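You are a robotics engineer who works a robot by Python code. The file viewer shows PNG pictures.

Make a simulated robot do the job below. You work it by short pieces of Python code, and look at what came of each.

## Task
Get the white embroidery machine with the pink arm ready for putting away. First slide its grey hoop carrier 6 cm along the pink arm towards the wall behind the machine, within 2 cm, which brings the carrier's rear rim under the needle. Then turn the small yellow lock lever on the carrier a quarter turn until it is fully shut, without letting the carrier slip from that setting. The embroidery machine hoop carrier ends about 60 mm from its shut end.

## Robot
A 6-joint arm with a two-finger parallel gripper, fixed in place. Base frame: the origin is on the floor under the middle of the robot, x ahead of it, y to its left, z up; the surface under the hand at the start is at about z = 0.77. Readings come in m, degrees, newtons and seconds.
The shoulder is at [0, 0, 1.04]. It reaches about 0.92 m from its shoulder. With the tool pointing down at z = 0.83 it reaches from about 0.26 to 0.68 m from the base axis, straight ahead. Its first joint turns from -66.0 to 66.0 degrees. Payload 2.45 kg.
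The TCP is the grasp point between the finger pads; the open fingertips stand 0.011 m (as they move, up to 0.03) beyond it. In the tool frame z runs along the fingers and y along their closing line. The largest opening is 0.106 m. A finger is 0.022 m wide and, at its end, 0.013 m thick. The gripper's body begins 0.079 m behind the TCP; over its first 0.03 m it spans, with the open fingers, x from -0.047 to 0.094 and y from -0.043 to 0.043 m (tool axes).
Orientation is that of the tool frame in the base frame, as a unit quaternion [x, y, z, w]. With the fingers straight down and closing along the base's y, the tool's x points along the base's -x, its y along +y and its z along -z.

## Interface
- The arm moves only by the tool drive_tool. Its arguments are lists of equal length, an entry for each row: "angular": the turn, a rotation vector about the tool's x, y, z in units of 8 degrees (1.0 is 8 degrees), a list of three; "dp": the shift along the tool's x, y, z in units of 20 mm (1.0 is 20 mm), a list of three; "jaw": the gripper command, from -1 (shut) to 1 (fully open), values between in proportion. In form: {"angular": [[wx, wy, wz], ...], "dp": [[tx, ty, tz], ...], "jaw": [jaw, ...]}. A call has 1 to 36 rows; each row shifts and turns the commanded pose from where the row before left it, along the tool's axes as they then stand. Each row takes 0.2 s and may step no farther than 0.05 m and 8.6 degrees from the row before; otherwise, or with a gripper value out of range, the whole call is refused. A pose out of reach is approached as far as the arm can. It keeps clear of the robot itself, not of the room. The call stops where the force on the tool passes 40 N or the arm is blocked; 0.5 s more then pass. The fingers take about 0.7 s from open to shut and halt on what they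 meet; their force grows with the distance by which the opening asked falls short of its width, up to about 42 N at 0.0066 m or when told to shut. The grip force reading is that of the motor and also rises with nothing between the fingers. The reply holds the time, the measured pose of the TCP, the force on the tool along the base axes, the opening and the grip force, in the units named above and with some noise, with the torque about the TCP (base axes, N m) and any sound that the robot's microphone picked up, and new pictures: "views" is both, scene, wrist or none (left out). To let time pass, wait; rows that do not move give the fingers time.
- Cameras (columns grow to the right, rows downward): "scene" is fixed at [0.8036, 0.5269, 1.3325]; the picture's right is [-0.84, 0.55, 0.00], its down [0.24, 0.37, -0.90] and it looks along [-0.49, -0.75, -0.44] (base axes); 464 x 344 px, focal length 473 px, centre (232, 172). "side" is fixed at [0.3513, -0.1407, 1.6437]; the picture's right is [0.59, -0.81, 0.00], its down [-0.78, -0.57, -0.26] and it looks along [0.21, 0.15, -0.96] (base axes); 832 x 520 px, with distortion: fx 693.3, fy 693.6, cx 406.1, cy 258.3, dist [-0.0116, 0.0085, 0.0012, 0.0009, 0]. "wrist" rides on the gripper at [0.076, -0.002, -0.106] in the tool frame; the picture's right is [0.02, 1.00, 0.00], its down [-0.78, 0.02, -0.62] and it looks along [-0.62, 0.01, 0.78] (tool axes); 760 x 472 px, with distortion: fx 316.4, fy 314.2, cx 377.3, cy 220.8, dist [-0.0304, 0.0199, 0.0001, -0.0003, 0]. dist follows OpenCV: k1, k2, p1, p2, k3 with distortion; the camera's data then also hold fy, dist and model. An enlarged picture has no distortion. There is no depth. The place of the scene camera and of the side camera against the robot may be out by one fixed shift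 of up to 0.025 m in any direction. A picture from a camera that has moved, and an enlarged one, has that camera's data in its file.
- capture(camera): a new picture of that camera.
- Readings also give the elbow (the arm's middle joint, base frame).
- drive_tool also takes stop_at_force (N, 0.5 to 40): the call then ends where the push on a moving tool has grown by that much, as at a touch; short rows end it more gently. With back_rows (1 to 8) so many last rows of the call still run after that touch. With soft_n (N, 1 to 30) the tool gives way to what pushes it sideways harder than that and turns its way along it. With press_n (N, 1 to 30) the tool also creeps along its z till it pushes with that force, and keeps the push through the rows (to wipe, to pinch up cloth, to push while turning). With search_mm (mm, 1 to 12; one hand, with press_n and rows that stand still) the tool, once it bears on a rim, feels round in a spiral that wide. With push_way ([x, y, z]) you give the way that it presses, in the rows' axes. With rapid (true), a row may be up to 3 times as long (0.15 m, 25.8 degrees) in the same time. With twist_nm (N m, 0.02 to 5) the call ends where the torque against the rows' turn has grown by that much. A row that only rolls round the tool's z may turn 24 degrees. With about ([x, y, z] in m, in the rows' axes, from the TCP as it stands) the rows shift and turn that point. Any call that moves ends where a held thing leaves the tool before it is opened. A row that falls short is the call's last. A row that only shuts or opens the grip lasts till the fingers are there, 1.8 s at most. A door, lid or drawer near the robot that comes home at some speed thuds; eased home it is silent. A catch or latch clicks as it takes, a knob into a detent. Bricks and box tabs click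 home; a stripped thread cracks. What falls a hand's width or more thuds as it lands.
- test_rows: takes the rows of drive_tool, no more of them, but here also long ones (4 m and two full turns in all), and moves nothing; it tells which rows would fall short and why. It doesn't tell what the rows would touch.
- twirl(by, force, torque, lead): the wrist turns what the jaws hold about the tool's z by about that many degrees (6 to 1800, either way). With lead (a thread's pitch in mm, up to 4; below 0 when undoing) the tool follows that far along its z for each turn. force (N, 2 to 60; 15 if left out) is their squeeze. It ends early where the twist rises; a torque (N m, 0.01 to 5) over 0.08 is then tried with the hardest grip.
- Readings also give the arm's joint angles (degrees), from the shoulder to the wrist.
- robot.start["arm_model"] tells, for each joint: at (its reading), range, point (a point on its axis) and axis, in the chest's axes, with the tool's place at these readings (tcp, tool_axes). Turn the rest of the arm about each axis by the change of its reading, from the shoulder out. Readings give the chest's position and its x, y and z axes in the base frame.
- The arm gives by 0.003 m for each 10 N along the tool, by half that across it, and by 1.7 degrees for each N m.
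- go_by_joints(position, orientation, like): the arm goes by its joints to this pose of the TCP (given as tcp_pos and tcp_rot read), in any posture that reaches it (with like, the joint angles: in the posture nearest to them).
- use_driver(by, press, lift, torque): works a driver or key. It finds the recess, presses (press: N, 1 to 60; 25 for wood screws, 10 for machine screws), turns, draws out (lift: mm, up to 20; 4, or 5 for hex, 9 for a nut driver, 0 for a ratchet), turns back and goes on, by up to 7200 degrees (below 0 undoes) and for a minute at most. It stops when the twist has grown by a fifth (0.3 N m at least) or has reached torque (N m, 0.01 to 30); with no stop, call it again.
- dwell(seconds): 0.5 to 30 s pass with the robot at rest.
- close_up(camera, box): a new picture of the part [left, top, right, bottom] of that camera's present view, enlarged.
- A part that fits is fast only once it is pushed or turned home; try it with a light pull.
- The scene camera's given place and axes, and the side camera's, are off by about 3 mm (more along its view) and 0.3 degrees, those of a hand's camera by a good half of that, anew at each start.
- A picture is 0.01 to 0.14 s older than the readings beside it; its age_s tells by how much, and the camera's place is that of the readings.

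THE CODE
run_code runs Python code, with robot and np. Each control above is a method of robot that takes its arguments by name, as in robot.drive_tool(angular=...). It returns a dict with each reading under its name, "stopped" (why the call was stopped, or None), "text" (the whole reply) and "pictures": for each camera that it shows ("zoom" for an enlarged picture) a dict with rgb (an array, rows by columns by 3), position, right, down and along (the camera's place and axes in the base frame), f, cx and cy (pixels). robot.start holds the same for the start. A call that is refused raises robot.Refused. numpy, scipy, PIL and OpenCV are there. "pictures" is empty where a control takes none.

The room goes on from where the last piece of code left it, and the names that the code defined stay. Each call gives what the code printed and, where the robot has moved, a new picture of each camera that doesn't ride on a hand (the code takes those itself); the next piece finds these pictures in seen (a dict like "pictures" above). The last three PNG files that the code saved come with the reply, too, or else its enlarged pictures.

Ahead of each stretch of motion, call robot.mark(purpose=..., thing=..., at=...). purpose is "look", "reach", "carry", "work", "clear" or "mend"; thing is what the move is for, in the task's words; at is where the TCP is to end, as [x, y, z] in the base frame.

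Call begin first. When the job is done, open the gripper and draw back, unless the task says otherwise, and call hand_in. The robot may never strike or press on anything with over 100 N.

Request:
begin()

```text
The code runs in /workdir/runs/start0.
time: 0.0
tcp_pos: [0.3404, 0.1641, 1.0803]
tcp_rot: [0.0, 1.0, -0.001, 0.0]
wrist_force: [0.0, -0.1, 0.2]
wrist_torque: [-0.02, -0.02, 0.02]
finger_gap: 0.106
grip_force: 0.0
joint angles: [-25.8, -1.2, 0.0, 99.1, 0.0, 90.0, 25.8]
elbow: [-0.0046, -0.0039, 1.3499]
chest position: [-0.0012, -0.0004, 1.0407]
chest axes: [[1.0, 0.0, 0.0], [0.0, 1.0, 0.0], [0.0, 0.0, 1.0]]
at 0 s; pictures: scene, side
```

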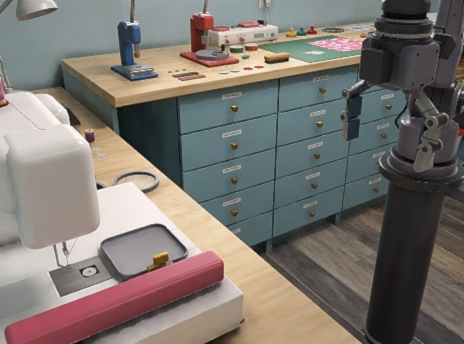

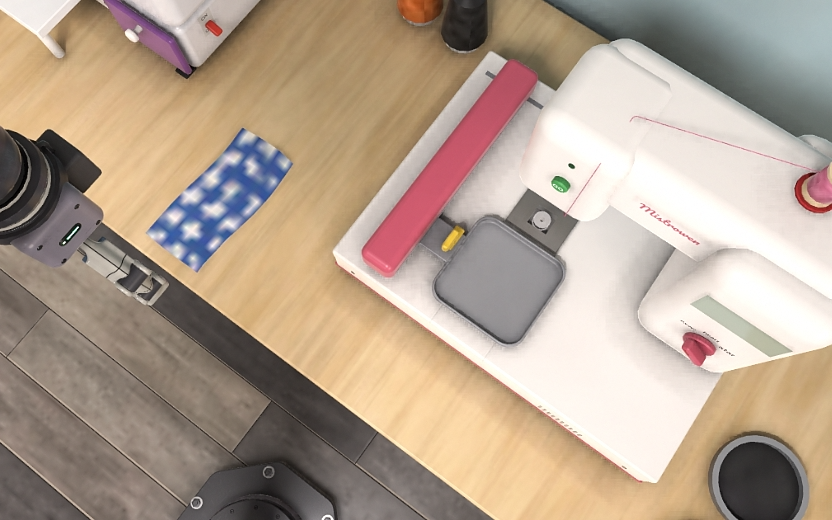

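```python
import json
from PIL import Image
print({k:v for k,v in robot.start.items() if k not in('pictures',)})
for k,p in robot.start['pictures'].items():
    print(k,{a:b for a,b in p.items() if a!='rgb'})
def save(p,n): Image.fromarray(np.asarray(p['rgb']).astype('uint8')).save(n)
z1=robot.close_up(camera='side',box=[380,180,590,360])['pictures']['zoom']; save(z1,'z1.png')
z2=robot.close_up(camera='scene',box=[40,200,240,330])['pictures']['zoom']; save(z2,'z2.png')
w=robot.capture(camera='wrist')['pictures']['wrist']; save(w,'w.png')
for p in (z1,z2,w): print(p['rgb'].shape,{a:b for a,b in p.items() if a!='rgb'})
```

```text
{'stopped': None, 'text': 'time: 0.0\ntcp_pos: [0.3404, 0.1641, 1.0803]\ntcp_rot: [0.0, 1.0, -0.001, 0.0]\nwrist_force: [0.0, -0.1, 0.2]\nwrist_torque: [-0.02, -0.02, 0.02]\nfinger_gap: 0.106\ngrip_force: 0.0\njoint angles: [-25.8, -1.2, 0.0, 99.1, 0.0, 90.0, 25.8]\nelbow: [-0.0046, -0.0039, 1.3499]\nchest position: [-0.0012, -0.0004, 1.0407]\nchest axes: [[1.0, 0.0, 0.0], [0.0, 1.0, 0.0], [0.0, 0.0, 1.0]]', 'time': 0.0, 'tcp_pos': [0.3404, 0.1641, 1.0803], 'tcp_rot': [0.0, 1.0, -0.001, 0.0], 'wrist_force': [0.0, -0.1, 0.2], 'wrist_torque': [-0.02, -0.02, 0.02], 'finger_gap': 0.106, 'grip_force': 0.0, 'joint angles': [-25.8, -1.2, 0.0, 99.1, 0.0, 90.0, 25.8], 'elbow': [-0.0046, -0.0039, 1.3499], 'chest position': [-0.0012, -0.0004, 1.0407], 'chest axes': [[1.0, 0.0, 0.0], [0.0, 1.0, 0.0], [0.0, 0.0, 1.0]], 'arm_model': {'at': [-25.82, -1.19, 0.0, 99.08, -0.03, 89.97, 25.85], 'range': [[-64.0, 64.0], [-52.0, 84.0], [0.0, 0.0], [28.0, 167.0], [-164.0, 164.0], [-115.0, 115.0], [-172.0, 172.0]], 'point': [[0.0, 0.0, -0.115], [0.0, 0.0, 0.0], [-0.0018, -0.0008, 0.0936], [-0.0058, -0.0028, 0.3119], [0.2502, 0.121, 0.2665], [0.3402, 0.1646, 0.2665], [0.3402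, 0.1646, 0.2025]], 'axis': [[0.0, 0.0, -1.0], [0.0, 0.0, 0.0], [0.0, 0.0, 0.0], [0.0, 0.0, 0.0], [0.9002, 0.4355, 0.0], [-0.4355, 0.9002, -0.0006], [0.0007, -0.0003, -1.0]], 'slides': [False, False, False, False, False, False, False], 'tcp': [0.3403, 0.1645, 0.0405], 'tool_axes': [[-1.0, 0.0005, -0.0007], [0.0005, 1.0, -0.0003], [0.0007, -0.0003, -1.0]]}}
scene {'position': array([0.8036, 0.5269, 1.3325]), 'right': array([-0.8382,  0.5454,  0.    ]), 'down': array([ 0.241 ,  0.3703, -0.8971]), 'along': array([-0.4893, -0.7519, -0.4418]), 'f': 472.6, 'cx': 232.0, 'cy': 172.0, 'age_s': 0.046}
wrist {'position': array([0.2637, 0.1633, 1.1868]), 'right': array([-0.0207,  0.9998, -0.001 ]), 'down': array([0.7823, 0.0167, 0.6227]), 'along': array([ 0.6226,  0.0121, -0.7825]), 'f': 316.4, 'cx': 377.3, 'cy': 220.8, 'fy': 314.2, 'dist': array([-0.0304,  0.0199,  0.0001, -0.0003,  0.    ]), 'model': 'radial', 'age_s': 0.027}
side {'position': array([ 0.3513, -0.1407,  1.6437]), 'right': array([ 0.5877, -0.8091,  0.    ]), 'down': array([-0.7806, -0.567 , -0.2629]), 'along': array([ 0.2127,  0.1545, -0.9648]), 'f': 693.3, 'cx': 406.1, 'cy': 258.3, 'fy': 693.6, 'dist': array([-0.0116,  0.0085,  0.0012,  0.0009,  0.    ]), 'model': 'radial', 'age_s': 0.051}
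(518, 832, 3) {'position': array([ 0.3513, -0.1407,  1.6437]), 'right': array([ 0.5877, -0.8091,  0.    ]), 'down': array([-0.7806, -0.567 , -0.2629]), 'along': array([ 0.2127,  0.1545, -0.9648]), 'f': 1996.1, 'cx': 188.5, 'cy': 225.7, 'age_s': 0.051}
(344, 464, 3) {'position': array([0.8036, 0.5269, 1.3325]), 'right': array([-0.8382,  0.5454,  0.    ]), 'down': array([ 0.241 ,  0.3703, -0.8971]), 'along': array([-0.4893, -0.7519, -0.4418]), 'f': 1096.4, 'cx': 445.4, 'cy': -43.8, 'age_s': 0.046}
(472, 760, 3) {'position': array([0.2637, 0.1633, 1.1868]), 'right': array([-0.0207,  0.9998, -0.001 ]), 'down': array([0.7823, 0.0167, 0.6227]), 'along': array([ 0.6226,  0.0121, -0.7825]), 'f': 316.4, 'cx': 377.3, 'cy': 220.8, 'fy': 314.2, 'dist': array([-0.0304,  0.0199,  0.0001, -0.0003,  0.    ]), 'model': 'radial', 'age_s': 0.027}
at 0 s; pictures: z1.png, z2.png, w.png
```

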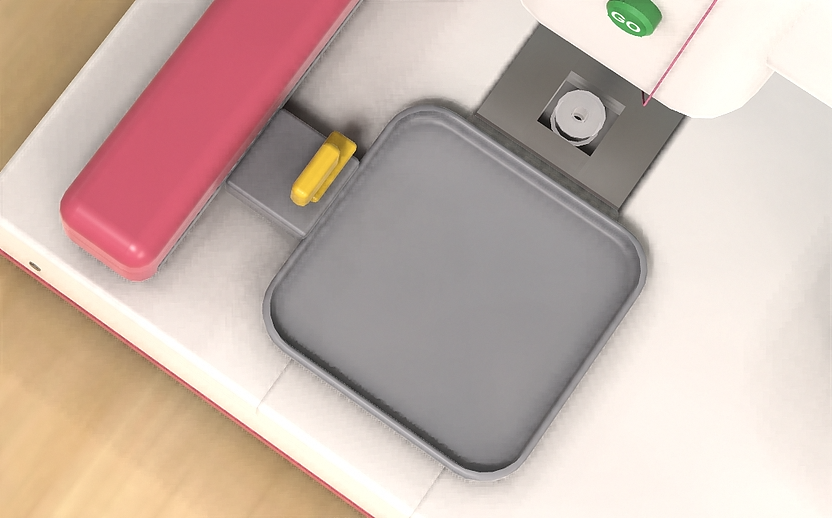

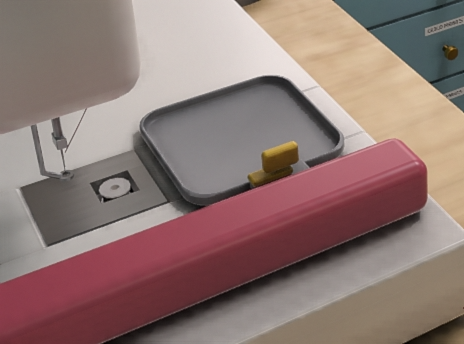

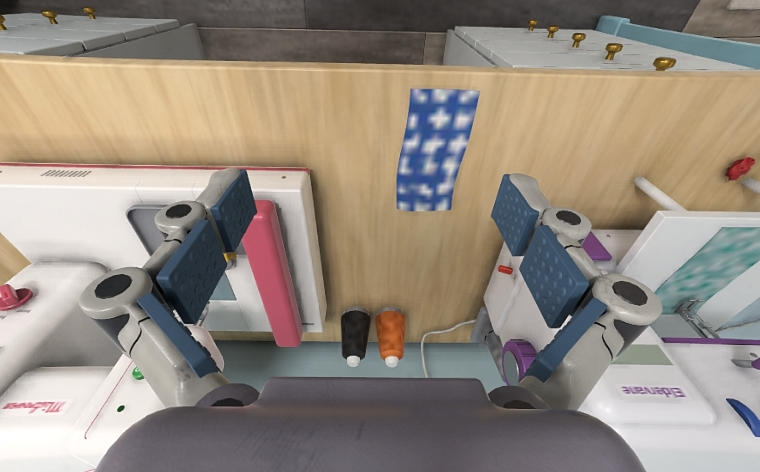

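```python
z3=robot.close_up(camera='side',box=[390,195,520,276])['pictures']['zoom']; save(z3,'z3.png')
z4=robot.close_up(camera='scene',box=[125,235,200,290])['pictures']['zoom']; 
Image.fromarray(z4['rgb']).resize((928,688),Image.LANCZOS).save('z4.png')
z5=robot.close_up(camera='wrist',box=[170,210,310,297])['pictures']['zoom']; save(z5,'z5.png')
for p in (z3,z4,z5): print(p['rgb'].shape,{a:b for a,b in p.items() if a!='rgb'})
```

```text
(518, 832, 3) {'position': array([ 0.3513, -0.1407,  1.6437]), 'right': array([ 0.5877, -0.8091,  0.    ]), 'down': array([-0.7806, -0.567 , -0.2629]), 'along': array([ 0.2127,  0.1545, -0.9648]), 'f': 4436.2, 'cx': 102.9, 'cy': 405.2, 'age_s': 0.051}
(344, 464, 3) {'position': array([0.8036, 0.5269, 1.3325]), 'right': array([-0.8382,  0.5454,  0.    ]), 'down': array([ 0.241 ,  0.3703, -0.8971]), 'along': array([-0.4893, -0.7519, -0.4418]), 'f': 2923.6, 'cx': 662.0, 'cy': -387.9, 'age_s': 0.046}
(473, 760, 3) {'position': array([0.2637, 0.1633, 1.1868]), 'right': array([-0.0207,  0.9998, -0.001 ]), 'down': array([0.7823, 0.0167, 0.6227]), 'along': array([ 0.6226,  0.0121, -0.7825]), 'f': 1689.6, 'cx': 1118.4, 'cy': 58.7, 'age_s': 0.027}
at 0 s; pictures: z3.png, z4.png, z5.png
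```

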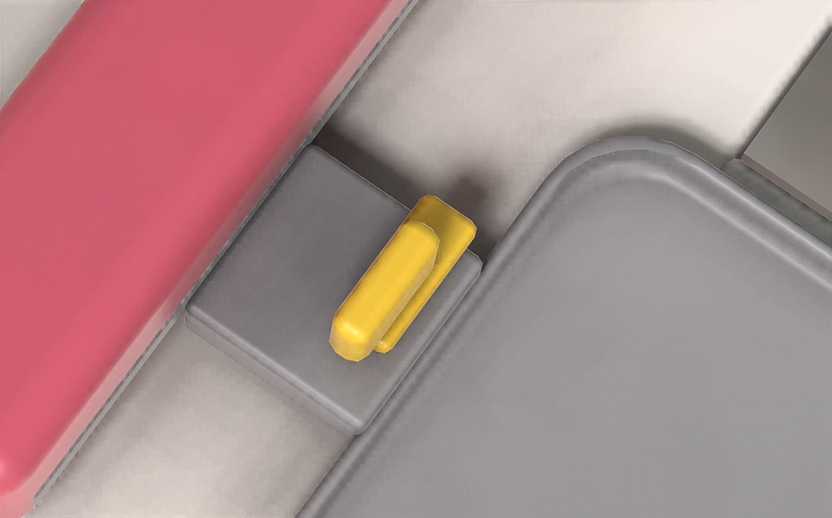

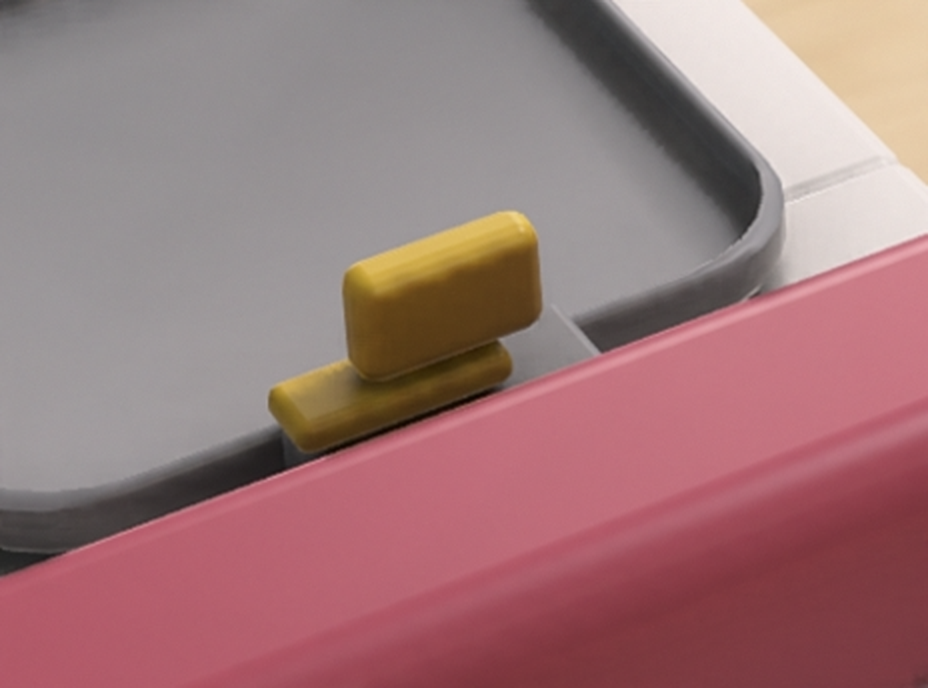

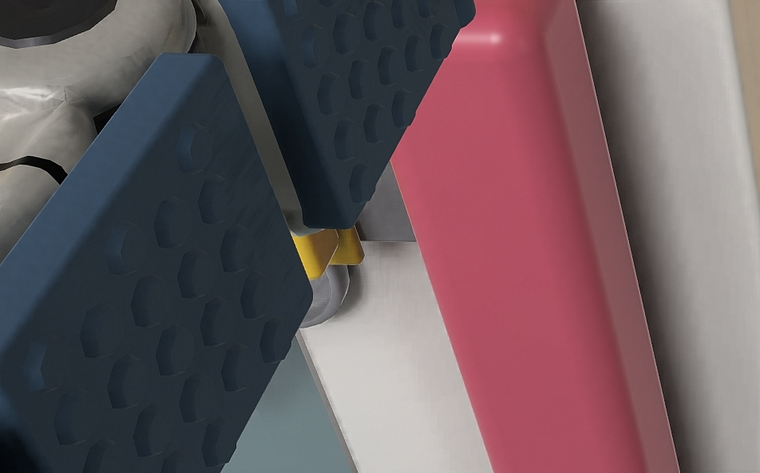

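```python
import cv2
from scipy.spatial.transform import Rotation as Rot
def ray(p,u,v):
    if 'dist' in p:
        K=np.array([[p['f'],0,p['cx']],[0,p.get('fy',p['f']),p['cy']],[0,0,1]])
        x,y=cv2.undistortPoints(np.array([[[u,v]]],float),K,np.array(p['dist']))[0,0]
    else: x,y=(u-p['cx'])/p['f'],(v-p['cy'])/p['f']
    d=np.array(p['along'])+x*np.array(p['right'])+y*np.array(p['down'])
    return np.array(p['position']),d/np.linalg.norm(d)
def tri(*obs):
    A=np.zeros((3,3));b=np.zeros(3);rs=[ray(*o) for o in obs]
    for o,d in rs:
        M=np.eye(3)-np.outer(d,d);A+=M;b+=M@o
    X=np.linalg.solve(A,b)
    return X.round(4),[round(float(np.linalg.norm(np.cross(X-o,d))),4) for o,d in rs]
def onz(p,u,v,z):
    o,d=ray(p,u,v);return (o+d*(z-o[2])/d[2]).round(4)
def proj(p,X):
    q=np.array(X)-p['position'];x,y,z=q@p['right'],q@p['down'],q@p['along']
    if 'dist' in p:
        K=np.array([[p['f'],0,p['cx']],[0,p.get('fy',p['f']),p['cy']],[0,0,1]])
        return cv2.projectPoints(np.array([[x,y,z]]),np.zeros(3),np.zeros(3),K,np.array(p['dist']))[0][0,0].round(1)
    return np.array([p['cx']+p['f']*x/z,p['cy']+p['f']*y/z]).round(1)
print('fin top front',tri((z3,346,324),(z4,516/2,218/2)))
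print('fin top rear',tri((z3,420,232),(z4,358/2,272/2)))
print('tongue rear left',tri((z3,428,197),(z4,300/2,430/2)))
print('tongue rear right',tri((z3,474,229),(z4,273/2,388/2)))
print('block front right',tri((z3,358,424),(z4,553/2,308/2)))
print('bobbin',tri((z1,579,114),(z2,115,186)))
print('plate rear?', tri((z1,475,112),(z2,168,203)))
print('plate front right', tri((z1,619,207),(z2,133,150)))
print('arm front right top', tri((z1,145,262),(z2,394,141)))
print('arm front left top', tri((z1,65,208),(z2,424,164)))
S=robot.start['pictures']
print('base corner',tri((S['side'],334,250),(S['scene'],243,294)),tri((S['side'],334,250),(S['wrist'],309,170)))
za=robot.close_up(camera='wrist',box=[200,150,360,250])['pictures']['zoom']; save(za,'za.png')
zb=robot.close_up(camera='wrist',box=[240,270,420,382])['pictures']['zoom']; save(zb,'zb.png')
zc=robot.close_up(camera='side',box=[320,30,720,280])['pictures']['zoom']; save(zc,'zc.png')
```

```text
fin top front (array([ 0.555 , -0.0456,  0.8877]), [0.0004, 0.0004])
fin top rear (array([ 0.5768, -0.0463,  0.8875]), [0.0005, 0.0005])
tongue rear left (array([ 0.5882, -0.0416,  0.8706]), [0.0005, 0.0005])
tongue rear right (array([ 0.5878, -0.0517,  0.8706]), [0.0008, 0.0008])
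block front right (array([ 0.5469, -0.0551,  0.8642]), [0.0007, 0.0007])
bobbin (array([ 0.6612, -0.1171,  0.8493]), [0.0006, 0.0006])
plate rear? (array([ 0.6365, -0.0811,  0.8479]), [0.001, 0.001])
plate front right (array([ 0.6368, -0.1524,  0.8487]), [0.001, 0.001])
arm front right top (array([ 0.4956, -0.0134,  0.885 ]), [0.0012, 0.0012])
arm front left top (array([0.4943, 0.0242, 0.8887]), [0.0008, 0.0008])
base corner (array([0.4834, 0.0631, 0.848 ]), [0.0013, 0.0013]) (array([0.4902, 0.0735, 0.7936]), [0.0042, 0.0042])
at 0 s; pictures: za.png, zb.png, zc.png
```

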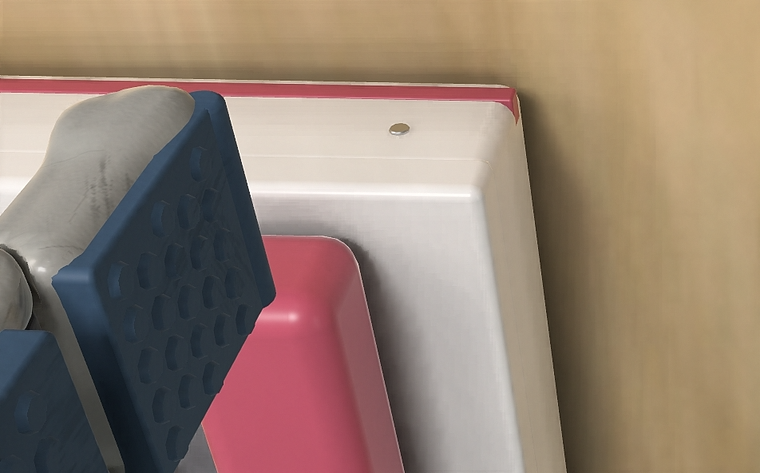

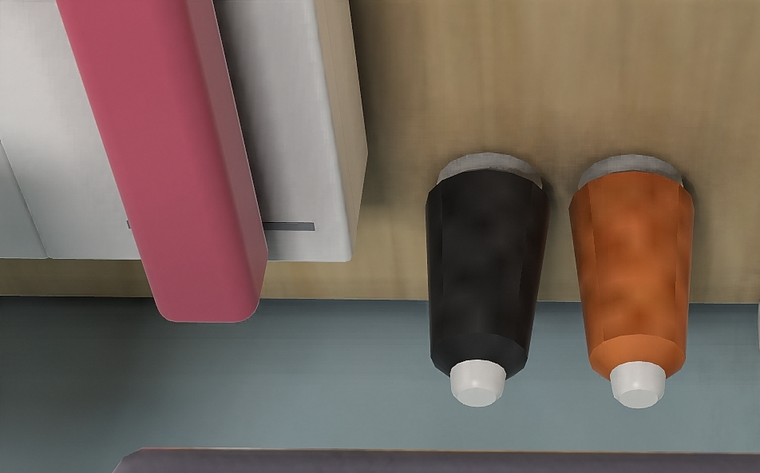

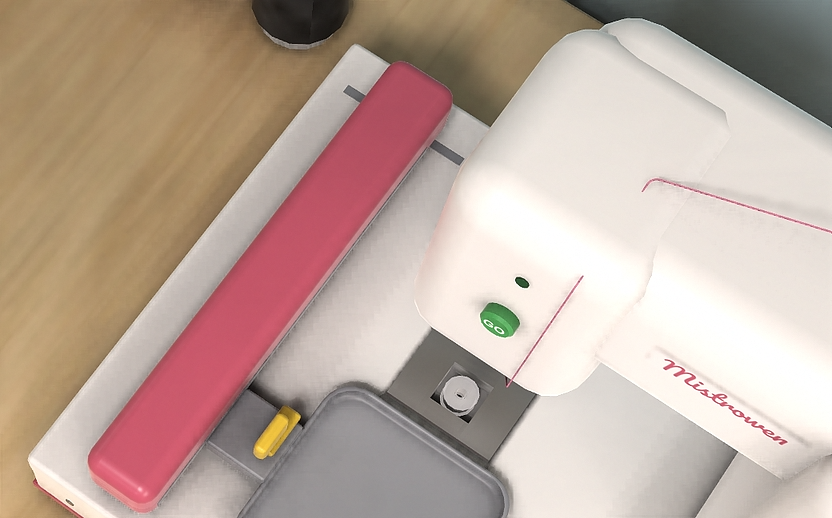

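```python
pts=[]
P=onz(zc,346,88,0.848); pts.append((P,(zb,314,226.5)))
pts.append((np.array([0.5882,-0.0416,0.8706]),(z5,360,263)))
pts.append((onz(zc,32,458,0.848),(za,476,194)))
pts.append((onz(zc,354,44,0.848),(zb,349,261)))
pts.append((onz(z3,314,145,0.8642),None))
A=[];b=[]
for P,o in pts:
    if o is None: print(P);continue
    c,d=ray(*o);M=np.eye(3)-np.outer(d,d);A.append(M);b.append(M@(c-P))
    print(P,onz(*o,P[2]))
sh=np.linalg.lstsq(np.vstack(A),np.hstack(b),rcond=None);print(sh[0],(np.vstack(A)@sh[0]-np.hstack(b)).round(4))
print('arm edge',onz(zc,88,457,0.882),onz(zc,388,66,0.882))
print('arm edge wrist',onz(zb,57,0,0.885),onz(zb,158,310,0.885),onz(z5,392,153,0.885))
zd=robot.close_up(camera='scene',box=[0,80,260,300])['pictures']['zoom']; Image.fromarray(zd['rgb']).resize((928,688),Image.LANCZOS).save('zd.png')
ze=robot.close_up(camera='scene',box=[320,60,464,190])['pictures']['zoom']; Image.fromarray(ze['rgb']).resize((928,688),Image.LANCZOS).save('ze.png')
zf=robot.close_up(camera='side',box=[0,110,260,320])['pictures']['zoom']; save(zf,'zf.png')
```

```text
[0.788  0.0491 0.848 ] [0.7834 0.0555 0.848 ]
[ 0.5882 -0.0416  0.8706] [ 0.5887 -0.0312  0.8706]
[0.484  0.0613 0.848 ] [0.4863 0.0691 0.848 ]
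[0.8165 0.0624 0.848 ] [0.8107 0.0687 0.848 ]
[ 0.5865 -0.0182  0.8642]
[ 0.00933549  0.00426736 -0.00935859] [-0.      0.0008 -0.0003 -0.0006 -0.0006 -0.0002  0.0005 -0.0008  0.0006
  0.0001  0.0005 -0.    ]
arm edge [0.4969 0.0279 0.882 ] [0.7962 0.029  0.882 ]
arm edge wrist [ 0.5959 -0.0055  0.885 ] [ 0.7905 -0.0063  0.885 ] [ 0.5364 -0.005   0.885 ]
at 0 s; pictures: zd.png, ze.png, zf.png
```

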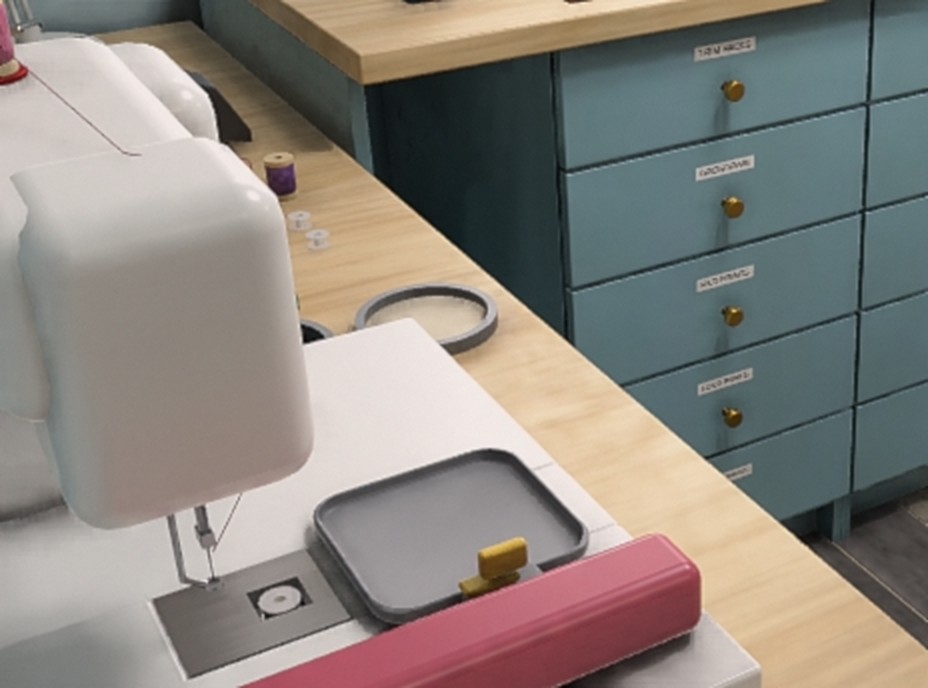

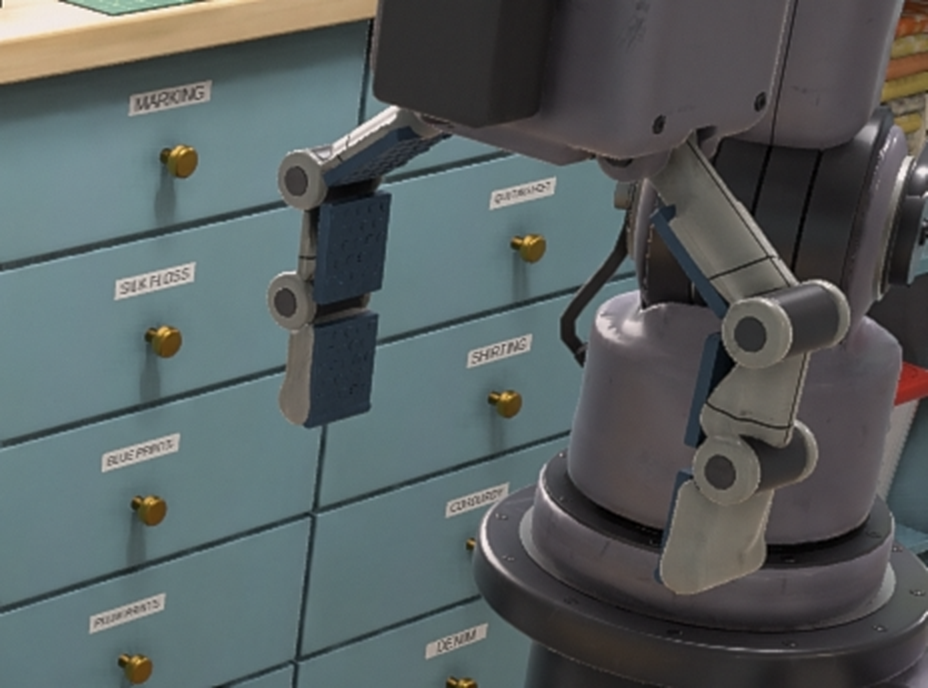

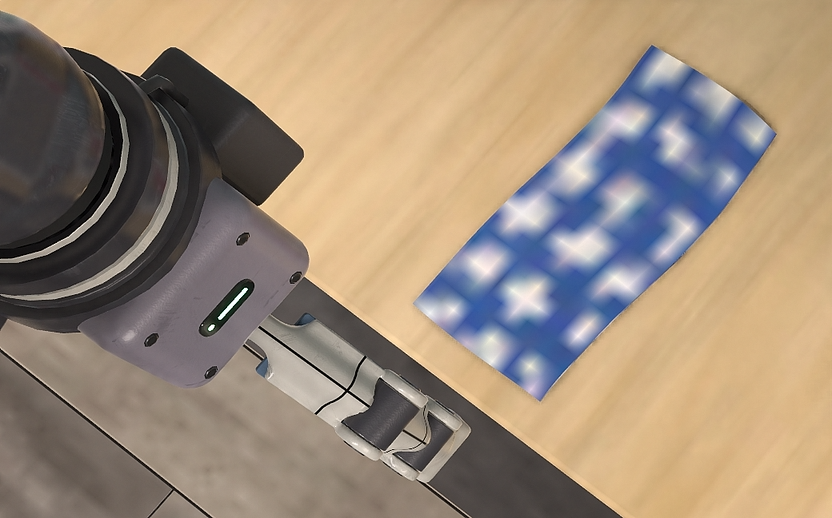

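```python
SH=np.array([0.0093,0.0043,-0.0094])
h1=robot.close_up(camera='side',box=[480,30,720,240])['pictures']['zoom']; save(h1,'h1.png')
h2=robot.close_up(camera='scene',box=[0,110,130,280])['pictures']['zoom']; Image.fromarray(h2['rgb']).resize((928,688),Image.LANCZOS).save('h2.png')
h3=robot.close_up(camera='wrist',box=[40,300,280,460])['pictures']['zoom']; save(h3,'h3.png')
print('needle',onz(zd,215/2,583/2,0.85))
```

```text
needle [ 0.6859 -0.1462  0.85  ]
at 0 s; pictures: h1.png, h2.png, h3.png
```

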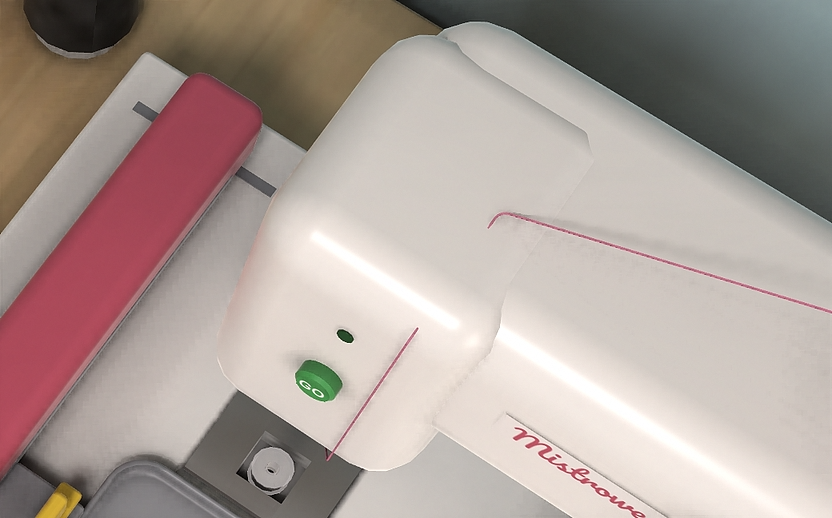

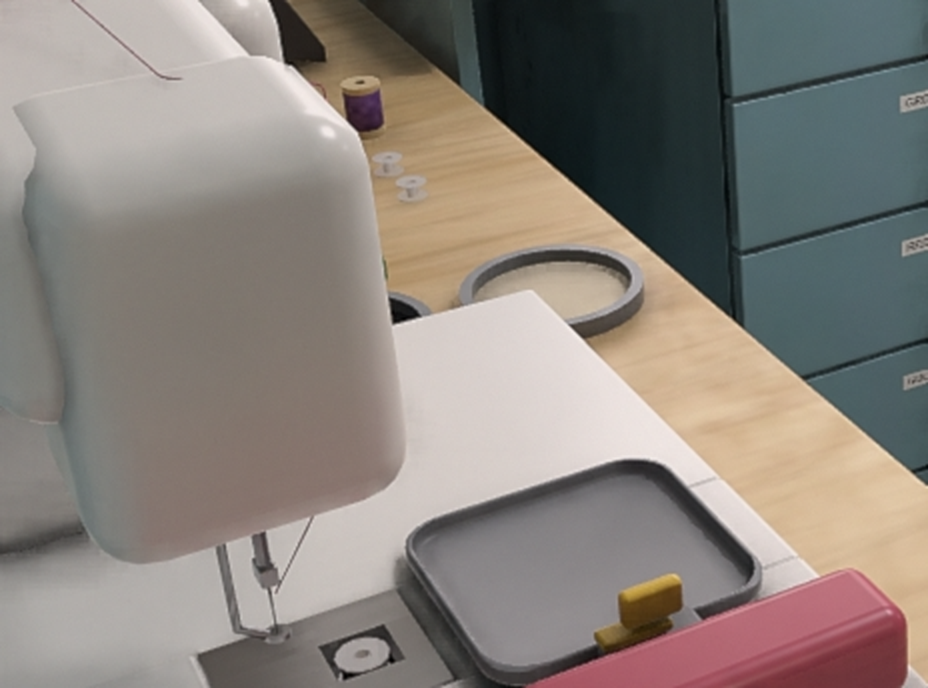

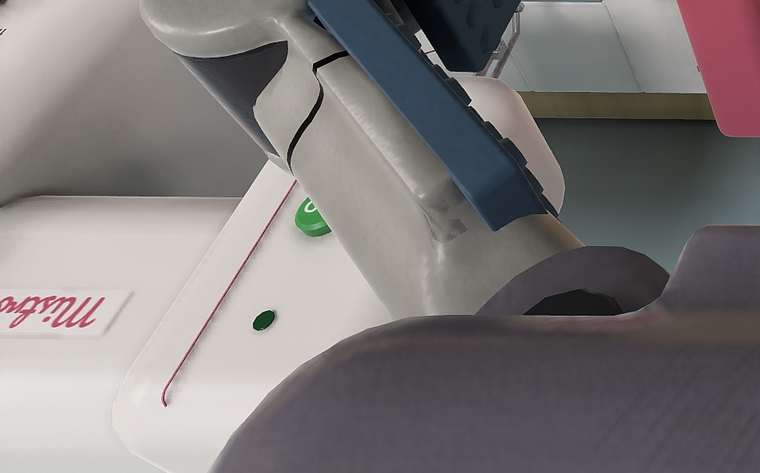

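```python
def fx(p):
    q=dict(p);q['position']=np.array(p['position'])+SH;return q
print('led',tri((fx(h1),345,336),(h3,264,320)))
print('thread top',tri((fx(h1),417,328),(h3,165,404)))
print('thread on top',tri((fx(h1),489,227),(fx(h2),181/2,79/2)))
from scipy.optimize import least_squares
def sdbox(P,lo,hi,r):
    c=(lo+hi)/2;h=(hi-lo)/2-r;q=np.abs(P-c)-h
    return np.linalg.norm(np.maximum(q,0),axis=-1)+np.minimum(q.max(-1),0)-r
sil=[(fx(h1),*u) for u in [(218,355),(235,295),(262,218),(300,160),(350,92),(400,41),(430,35),(235,388),(290,427),(370,470),(410,462),(490,355)]]
sil+=[(fx(h2),u/2,v/2) for u,v in [(404,445),(392,330),(372,190),(355,130),(310,85),(255,57),(385,488),(300,520),(200,550),(140,563),(95,535),(60,465)]]
sil+=[(h3,*u) for u in [(495,78),(530,112),(563,180),(200,260),(115,405)]]
ts=np.linspace(0.3,1.1,1600)
def res(x):
    out=[]
    for s in sil:
        o,d=ray(*s);out.append(sdbox(o+ts[:,None]*d,x[:3],x[3:6],x[6]).min())
    return np.array(out)
f=least_squares(res,[0.66,-0.16,0.92,0.77,-0.06,1.08,0.02],diff_step=1e-3)
print(f.x.round(4),f.fun.round(4));HEAD=f.x
print('needle',[onz(fx(h2),277/2,630/2,z) for z in (0.845,0.855,0.86,0.865)])
print('rim rear',[onz(fx(z1),540,160,z) for z in (0.85,0.855)], tri((fx(z1),420,100),(fx(z2),187,199)))
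print('hoop rim height', onz(fx(z1),360,420,0.852), onz(fx(z2),310,102,0.852),onz(fx(z1),590,385,0.852), onz(fx(z2),205,93,0.852))
```

```text
led (array([ 0.6499, -0.113 ,  1.0457]), [0.0, 0.0])
thread top (array([ 0.6542, -0.1333,  1.0721]), [0.0004, 0.0004])
thread on top (array([ 0.695 , -0.1331,  1.084 ]), [0.0009, 0.0009])
[ 0.6493 -0.1613  0.9314  0.7601 -0.0629  1.0841  0.021 ] [-0.0017 -0.0013  0.0001  0.0003  0.0004  0.0005  0.0013 -0.0005  0.0005
 -0.0003  0.0017 -0.0013 -0.0005  0.0007  0.0008  0.0004 -0.     -0.0009
  0.0002  0.0003  0.     -0.0001 -0.001  -0.0001 -0.0001  0.0008 -0.0002
  0.0009 -0.0008]
needle [array([ 0.6961, -0.1381,  0.845 ]), array([ 0.6985, -0.1241,  0.855 ]), array([ 0.6997, -0.1171,  0.86  ]), array([ 0.7009, -0.1101,  0.865 ])]
rim rear [array([ 0.641 , -0.1112,  0.85  ]), array([ 0.6392, -0.1114,  0.855 ])] (array([ 0.6353, -0.0575,  0.8498]), [0.0018, 0.0018])
hoop rim height [ 0.5085 -0.1129  0.852 ] [ 0.5159 -0.1153  0.852 ] [ 0.5738 -0.1789  0.852 ] [ 0.5786 -0.1709  0.852 ]
at 0 s; pictures: none, as the robot has not moved
```

```python
g1=robot.close_up(camera='scene',box=[300,0,464,122])['pictures']['zoom']; Image.fromarray(g1['rgb']).resize((928,688),Image.LANCZOS).save('g1.png')
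T0=np.array(robot.start['tcp_pos']);R0=Rot.from_quat(robot.start['tcp_rot']).as_matrix()
def box_edges(lo,hi):
    import itertools
    C=np.array(list(itertools.product(*zip(lo,hi))))
    return [(a,b) for i,a in enumerate(C) for b in C[i+1:] if (a!=b).sum()==1]
def draw(p,boxes,T,R,name,s=1):
    im=np.ascontiguousarray(cv2.resize(np.asarray(p['rgb']).astype('uint8'),None,fx=s,fy=s,interpolation=cv2.INTER_CUBIC))
    for (lo,hi),col in zip(boxes,[(255,0,0),(0,255,0),(0,128,255),(255,255,0),(255,0,255)]):
        for a,b in box_edges(lo,hi):
            A=proj(p,T+R@a)*s;B=proj(p,T+R@b)*s
            cv2.line(im,tuple(int(round(v)) for v in A),tuple(int(round(v)) for v in B),col,1,cv2.LINE_AA)
    Image.fromarray(im).save(name)
bx=[((-0.047,-0.043,-0.109),(0.094,0.043,-0.079)),((-0.075,-0.025,-0.15),(-0.04,0.025,-0.10)),((-0.011,-0.066,-0.02),(0.011,-0.053,0.011))]
draw(fx(g1),bx,T0,R0,'g1.png',2);draw(fx(zf),bx,T0,R0,'g2.png');draw(fx(ze),bx,T0,R0,'g3.png',2)
```

```text
at 0 s; pictures: g1.png, g2.png, g3.png
```

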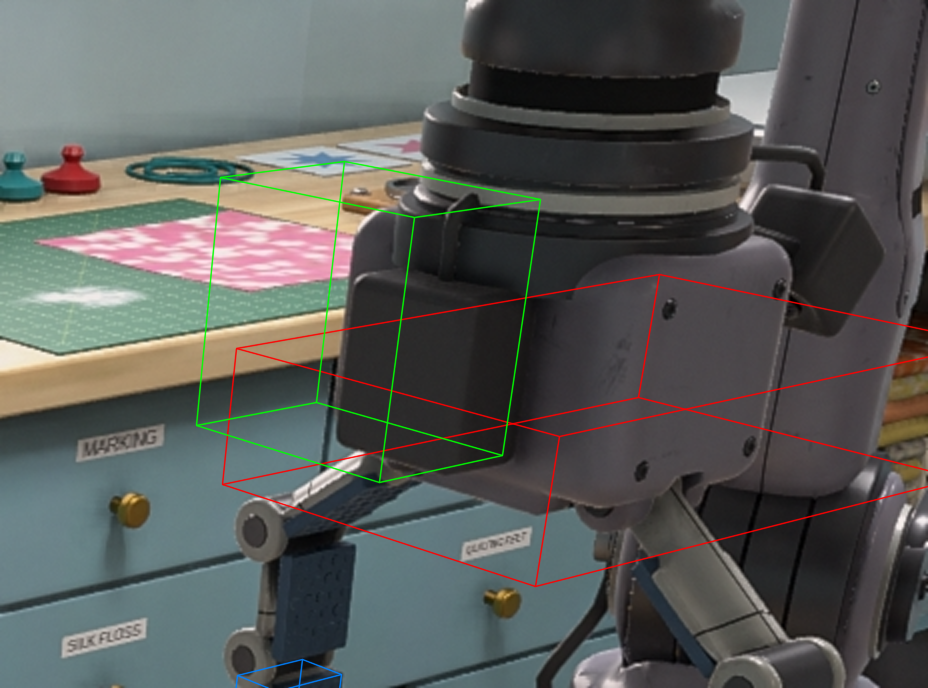

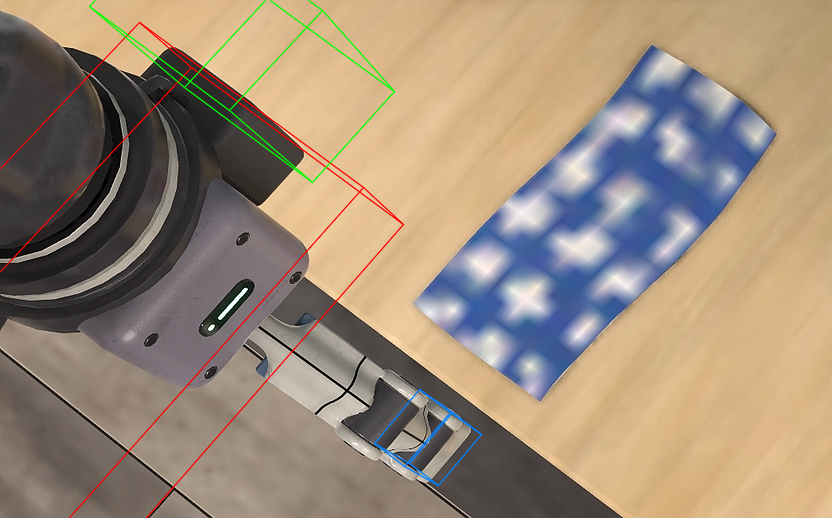

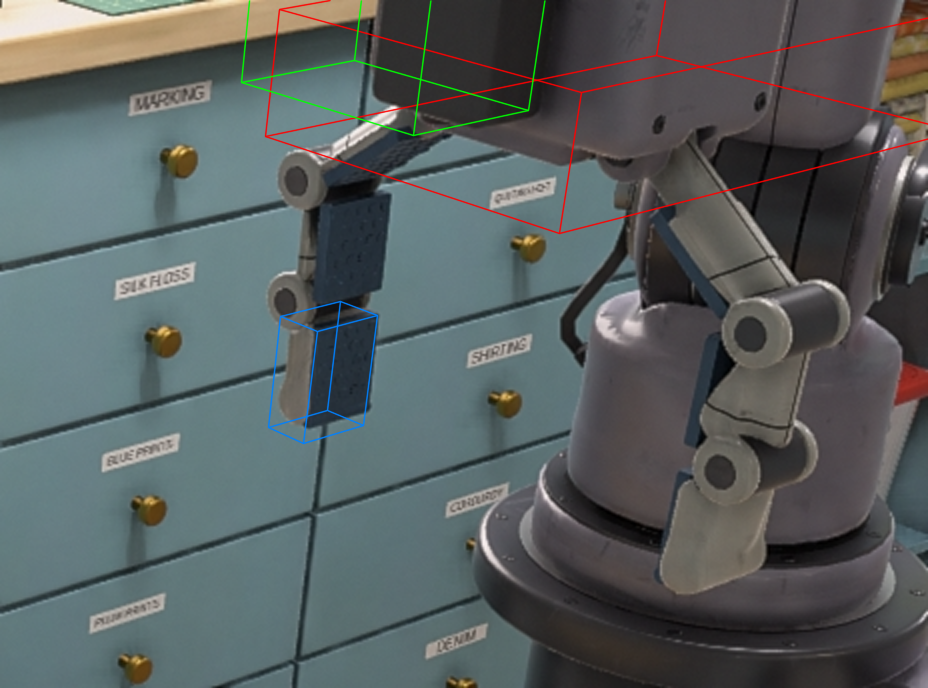

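```python
def pose(r): return np.array(r['tcp_pos']),Rot.from_quat(r['tcp_rot'])
def rows_from(p,R,poses,jaws):
    ang=[];dp=[]
    for q,Q in poses:
        dp.append((R.inv().apply(q-p)/0.02).tolist());ang.append((np.degrees((R.inv()*Q).as_rotvec())/8).tolist());p,R=q,Q
    return dict(angular=ang,dp=dp,jaw=[float(j) for j in jaws])
def ease(n): 
    s=np.arange(1,n+1)/n;return (1-np.cos(np.pi*s))/2
def line(p,R,q,Q,ss):
    rv=(Q*R.inv()).as_rotvec();return [(p+(q-p)*s,Rot.from_rotvec(rv*s)*R) for s in ss]
def jaw(g): return 2*g/0.106-1
tilt=25
Rg=Rot.from_euler('y',-tilt,degrees=True)*Rot.from_quat([0,1,0,0]);zg=Rg.apply([0,0,1]);print(zg,Rg.apply([1,0,0]))
piv=np.array([0.5752,-0.0417,0.867])
pg=piv+np.array([0.002,0,0])-0.03*zg; pre=pg-0.045*zg
p,R=pose(robot.start)
piv2=piv+[0.06,0,0];pg2=pg+[0.06,0,0]
def about(c,p,R,a):
    Z=Rot.from_euler('z',a,degrees=True);return c+Z.apply(p-c),Z*R
poses=[(pre,Rg),(pg,Rg),(pg2,Rg)]+[about(piv2,pg2,Rg,-a) for a in range(10,101,10)]
print(robot.test_rows(**rows_from(p,R,poses,[0]*len(poses)))['text'])
import itertools
def grid(lo,hi,n=9): return np.array(list(itertools.product(*[np.linspace(a,b,n) for a,b in zip(lo,hi)])))
cyl=np.array([[0.047*np.cos(a),0.047*np.sin(a),z] for a in np.linspace(0,6.283,36) for z in np.linspace(-0.28,-0.135,15)])
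HAND=np.vstack([grid((-0.026,-0.043,-0.14),(0.026,0.043,-0.079)),grid((-0.047,-0.023,-0.14),(-0.02,0.023,-0.09)),grid((0.05,-0.025,-0.14),(0.1,0.025,-0.09)),grid((-0.013,-0.035,-0.08),(0.013,0.035,-0.03)),cyl])
for q,Q in poses:
    W=q+Q.apply(HAND);print(q.round(3),round(sdbox(W,HEAD[:3],HEAD[3:6],HEAD[6]).min(),4),W[:,2].min().round(3))
print('ccw',[round(sdbox(q+Q.apply(HAND),HEAD[:3],HEAD[3:6],HEAD[6]).min(),4) for q,Q in [about(piv2,pg2,Rg,a) for a in range(10,91,10)]])
```

```text
[ 0.42261826  0.         -0.90630779] [-0.90630779  0.         -0.42261826]
every row is in reach
[ 0.546 -0.042  0.935] 0.1007 0.957
[ 0.565 -0.042  0.894] 0.082 0.916
[ 0.625 -0.042  0.894] 0.0244 0.916
[ 0.625 -0.04   0.894] 0.0286 0.916
[ 0.625 -0.038  0.894] 0.0327 0.916
[ 0.626 -0.036  0.894] 0.0366 0.916
[ 0.627 -0.035  0.894] 0.0391 0.916
[ 0.628 -0.034  0.894] 0.04 0.916
[ 0.63  -0.032  0.894] 0.0392 0.916
[ 0.632 -0.032  0.894] 0.0368 0.916
[ 0.633 -0.031  0.894] 0.0329 0.916
[ 0.635 -0.031  0.894] 0.0288 0.916
[ 0.637 -0.031  0.894] 0.0247 0.916
ccw [np.float64(0.0205), np.float64(0.0168), np.float64(0.0103), np.float64(0.0021), np.float64(-0.0057), np.float64(-0.0124), np.float64(-0.0166), np.float64(-0.0219), np.float64(-0.0329)]
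at 0 s; pictures: scene, side
```

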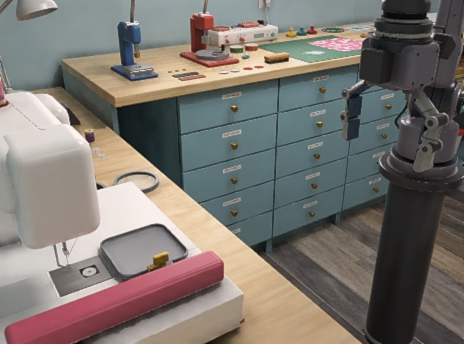

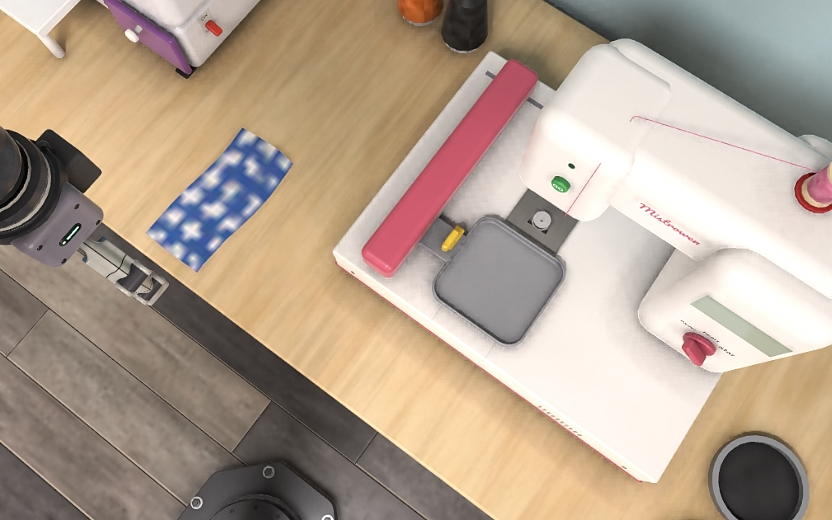

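```python
robot.mark(purpose='reach',thing='yellow lock lever on the grey hoop carrier',at=pg.round(4).tolist())
p,R=pose(robot.start)
ss=ease(13);c=pre-0.07*zg
rv=(Rg*R.inv()).as_rotvec()
poses=[((1-s)**2*p+2*s*(1-s)*c+s*s*pre,Rot.from_rotvec(rv*s)*R) for s in ss]
rows=rows_from(p,R,poses,[1+(jaw(0.024)-1)*min(1,s*1.3) for s in ss])
print(np.linalg.norm(rows['dp'],axis=1).round(2))
r=robot.drive_tool(**rows,views='wrist');print(r['text'])
w1=r['pictures']['wrist'];save(w1,'w1.png')
u,v=proj(w1,[0.575,-0.042,0.875]);print(u,v)
a1=robot.close_up(camera='wrist',box=[int(u-80),int(v-50),int(u+80),int(v+50)])['pictures']['zoom'];save(a1,'a1.png')
a2=robot.close_up(camera='scene',box=[110,195,230,285])['pictures']['zoom'];Image.fromarray(a2['rgb']).resize((928,688),Image.LANCZOS).save('a2.png')
```

```text
[0.41 1.17 1.78 2.17 2.32 2.23 1.96 1.59 1.19 0.84 0.55 0.31 0.1 ]
time: 3.0
tcp_pos: [0.5457, -0.0412, 0.9349]
tcp_rot: [-0.001, 0.976, 0.001, 0.216]
wrist_force: [-0.4, 0.1, 0.2]
wrist_torque: [-0.04, 0.01, -0.01]
finger_gap: 0.0239
grip_force: 0.0
joint angles: [5.2, 24.7, 0.0, 129.7, 2.6, 65.2, -5.9]
elbow: [0.1289, -0.0114, 1.321]
joints allow a turn about the tool's z of: [170.0, -160.0]
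chest position: [-0.0012, -0.0004, 1.0407]
chest axes: [[1.0, 0.0, 0.0], [0.0, 1.0, 0.0], [0.0, 0.0, 1.0]]
374.1 143.9
at 3 s; pictures: scene, side, w1.png, a1.png, a2.png
```

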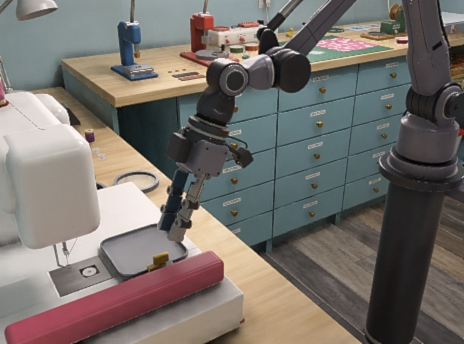

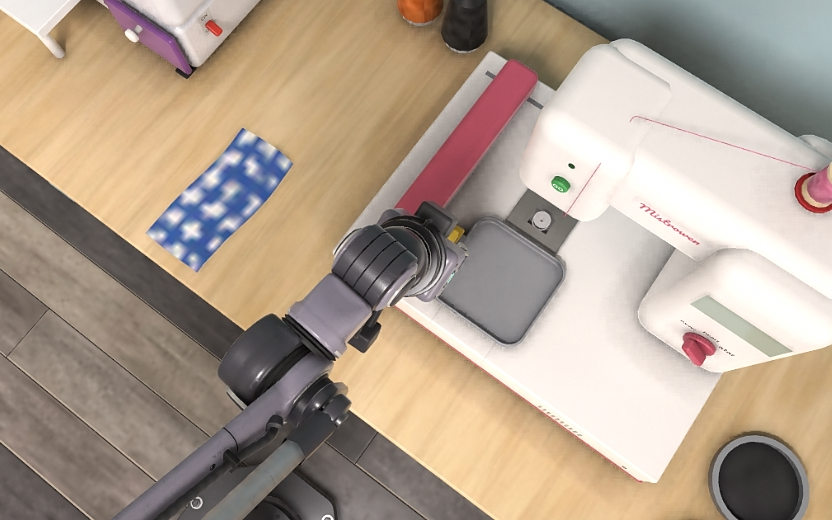

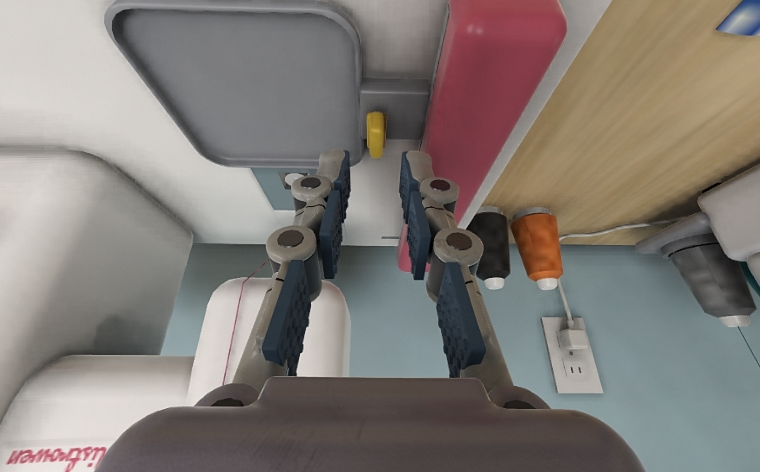

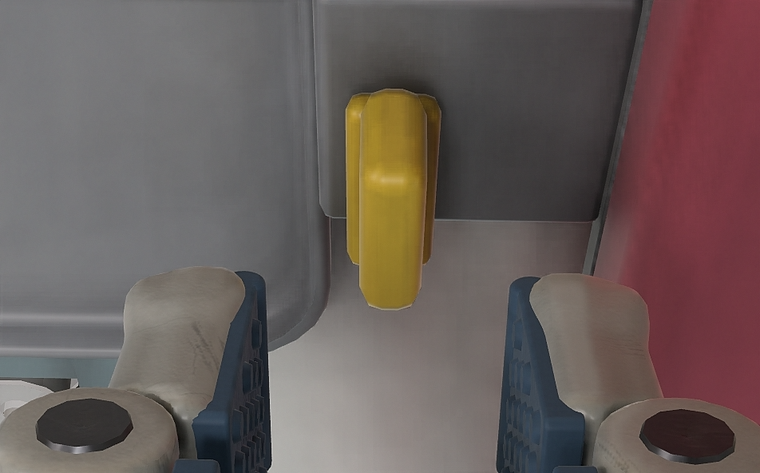

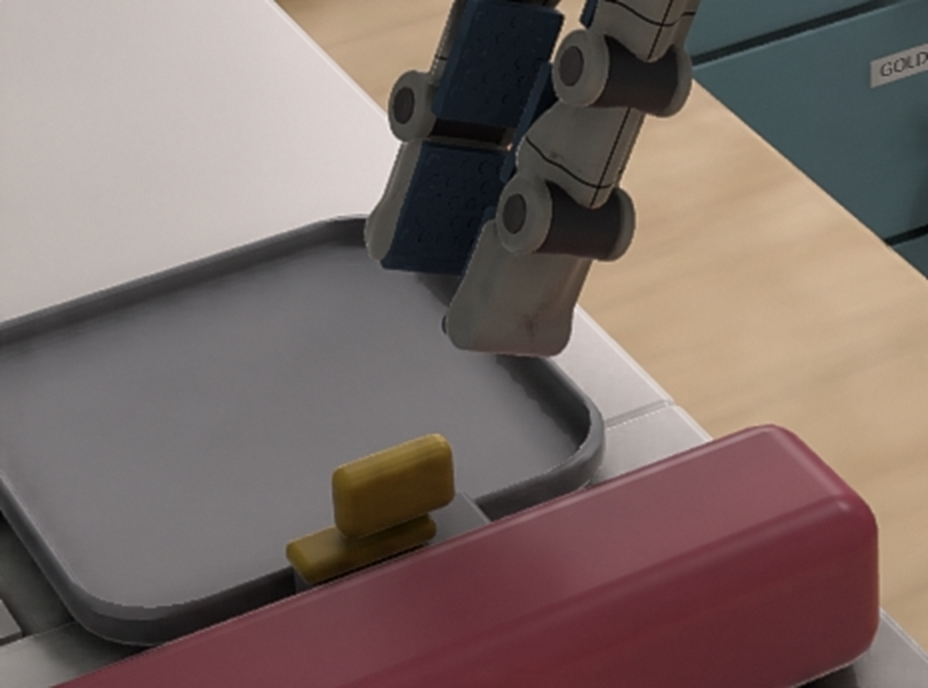

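```python
pts2=[(P,o) for P,o in pts if o is not None]
pts2+=[(np.array([0.5865,-0.0182,0.8642]),(a1,594,220)),(np.array([0.555,-0.0456,0.8877]),(a1,393,185)),(np.array([0.5778,-0.0463,0.8875]),(a1,390,305)),(np.array([0.5882,-0.0416,0.8706]),(a1,428,261)),(np.array([0.5878,-0.0517,0.8706]),(a1,353,261))]
A=[];b=[]
for P,o in pts2:
    c,d=ray(*o);M=np.eye(3)-np.outer(d,d);A.append(M);b.append(M@(c-P))
s2=np.linalg.lstsq(np.vstack(A),np.hstack(b),rcond=None)[0];print(s2,(np.vstack(A)@s2-np.hstack(b)).round(4).reshape(-1,3))
SH=s2
T,Rr=pose(r)
for nm,o in {'left tip near corner':((a1,262,275),(fx(a2),462/2,274/2)),'right tip outer near':((a1,640,292),(fx(a2),562/2,350/2)),'right knuckle near':((a1,688,432),(fx(a2),618/2,220/2))}.items():
    X,e=tri(*o);print(nm,X,e,Rr.inv().apply(X-T).round(4))
print('fin',tri((a1,393,185),(fx(a2),438/2,440/2)),tri((a1,390,305),(fx(a2),340/2,472/2)))
# finger pad corner on plane y=-0.012 (tool)
def ontool(p,u,v,ax,val):
    o,d=ray(p,u,v);o=Rr.inv().apply(o-T);d=Rr.inv().apply(d);return (o+d*(val-o[ax])/d[ax]).round(4)
print(ontool(fx(a2),384/2,268/2,1,-0.012),ontool(a1,264,275,0,0.01),ontool(a1,512,280,0,0.01))
c0=np.array([0.566,-0.046,0])+SH
bx=[((-0.014,-0.004,0.872),(0.014,0.004,0.889)),((-0.008,-0.006,0.8655),(0.0235,0.006,0.8715))]
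draw(a1,bx,c0,np.eye(3),'o1.png');draw(fx(z4),bx,c0,np.eye(3),'o2.png',2);draw(fx(z3),bx,c0,np.eye(3),'o3.png')
```

```text
[ 0.00625045  0.00550455 -0.00805111] [[-0.0002  0.0014 -0.0008]
 [-0.0014 -0.0006 -0.0011]
 [-0.001  -0.0002 -0.0006]
 [-0.0001  0.0013 -0.0005]
 [ 0.0006 -0.001   0.0005]
 [ 0.0007  0.0006  0.0008]
 [ 0.0008 -0.0002  0.0011]
 [ 0.0005 -0.0009  0.0005]
 [ 0.0001 -0.0004  0.0002]]
left tip near corner [ 0.5458 -0.0543  0.9056] [0.0012, 0.0012] [ 0.0123 -0.0131  0.0266]
right tip outer near [ 0.5428 -0.017   0.9079] [0.0001, 0.0001] [0.014  0.0242 0.0233]
right knuckle near [ 0.5285 -0.0174  0.9335] [0.0001, 0.0001] [ 0.0161  0.0238 -0.0059]
fin (array([ 0.5608, -0.0406,  0.8786]), [0.0001, 0.0001]) (array([ 0.5827, -0.0407,  0.879 ]), [0.0002, 0.0002])
[-0.0087 -0.012   0.0256] [ 0.01   -0.0128  0.0335] [0.01   0.0127 0.0335]
at 3 s; pictures: o1.png, o2.png, o3.png
```

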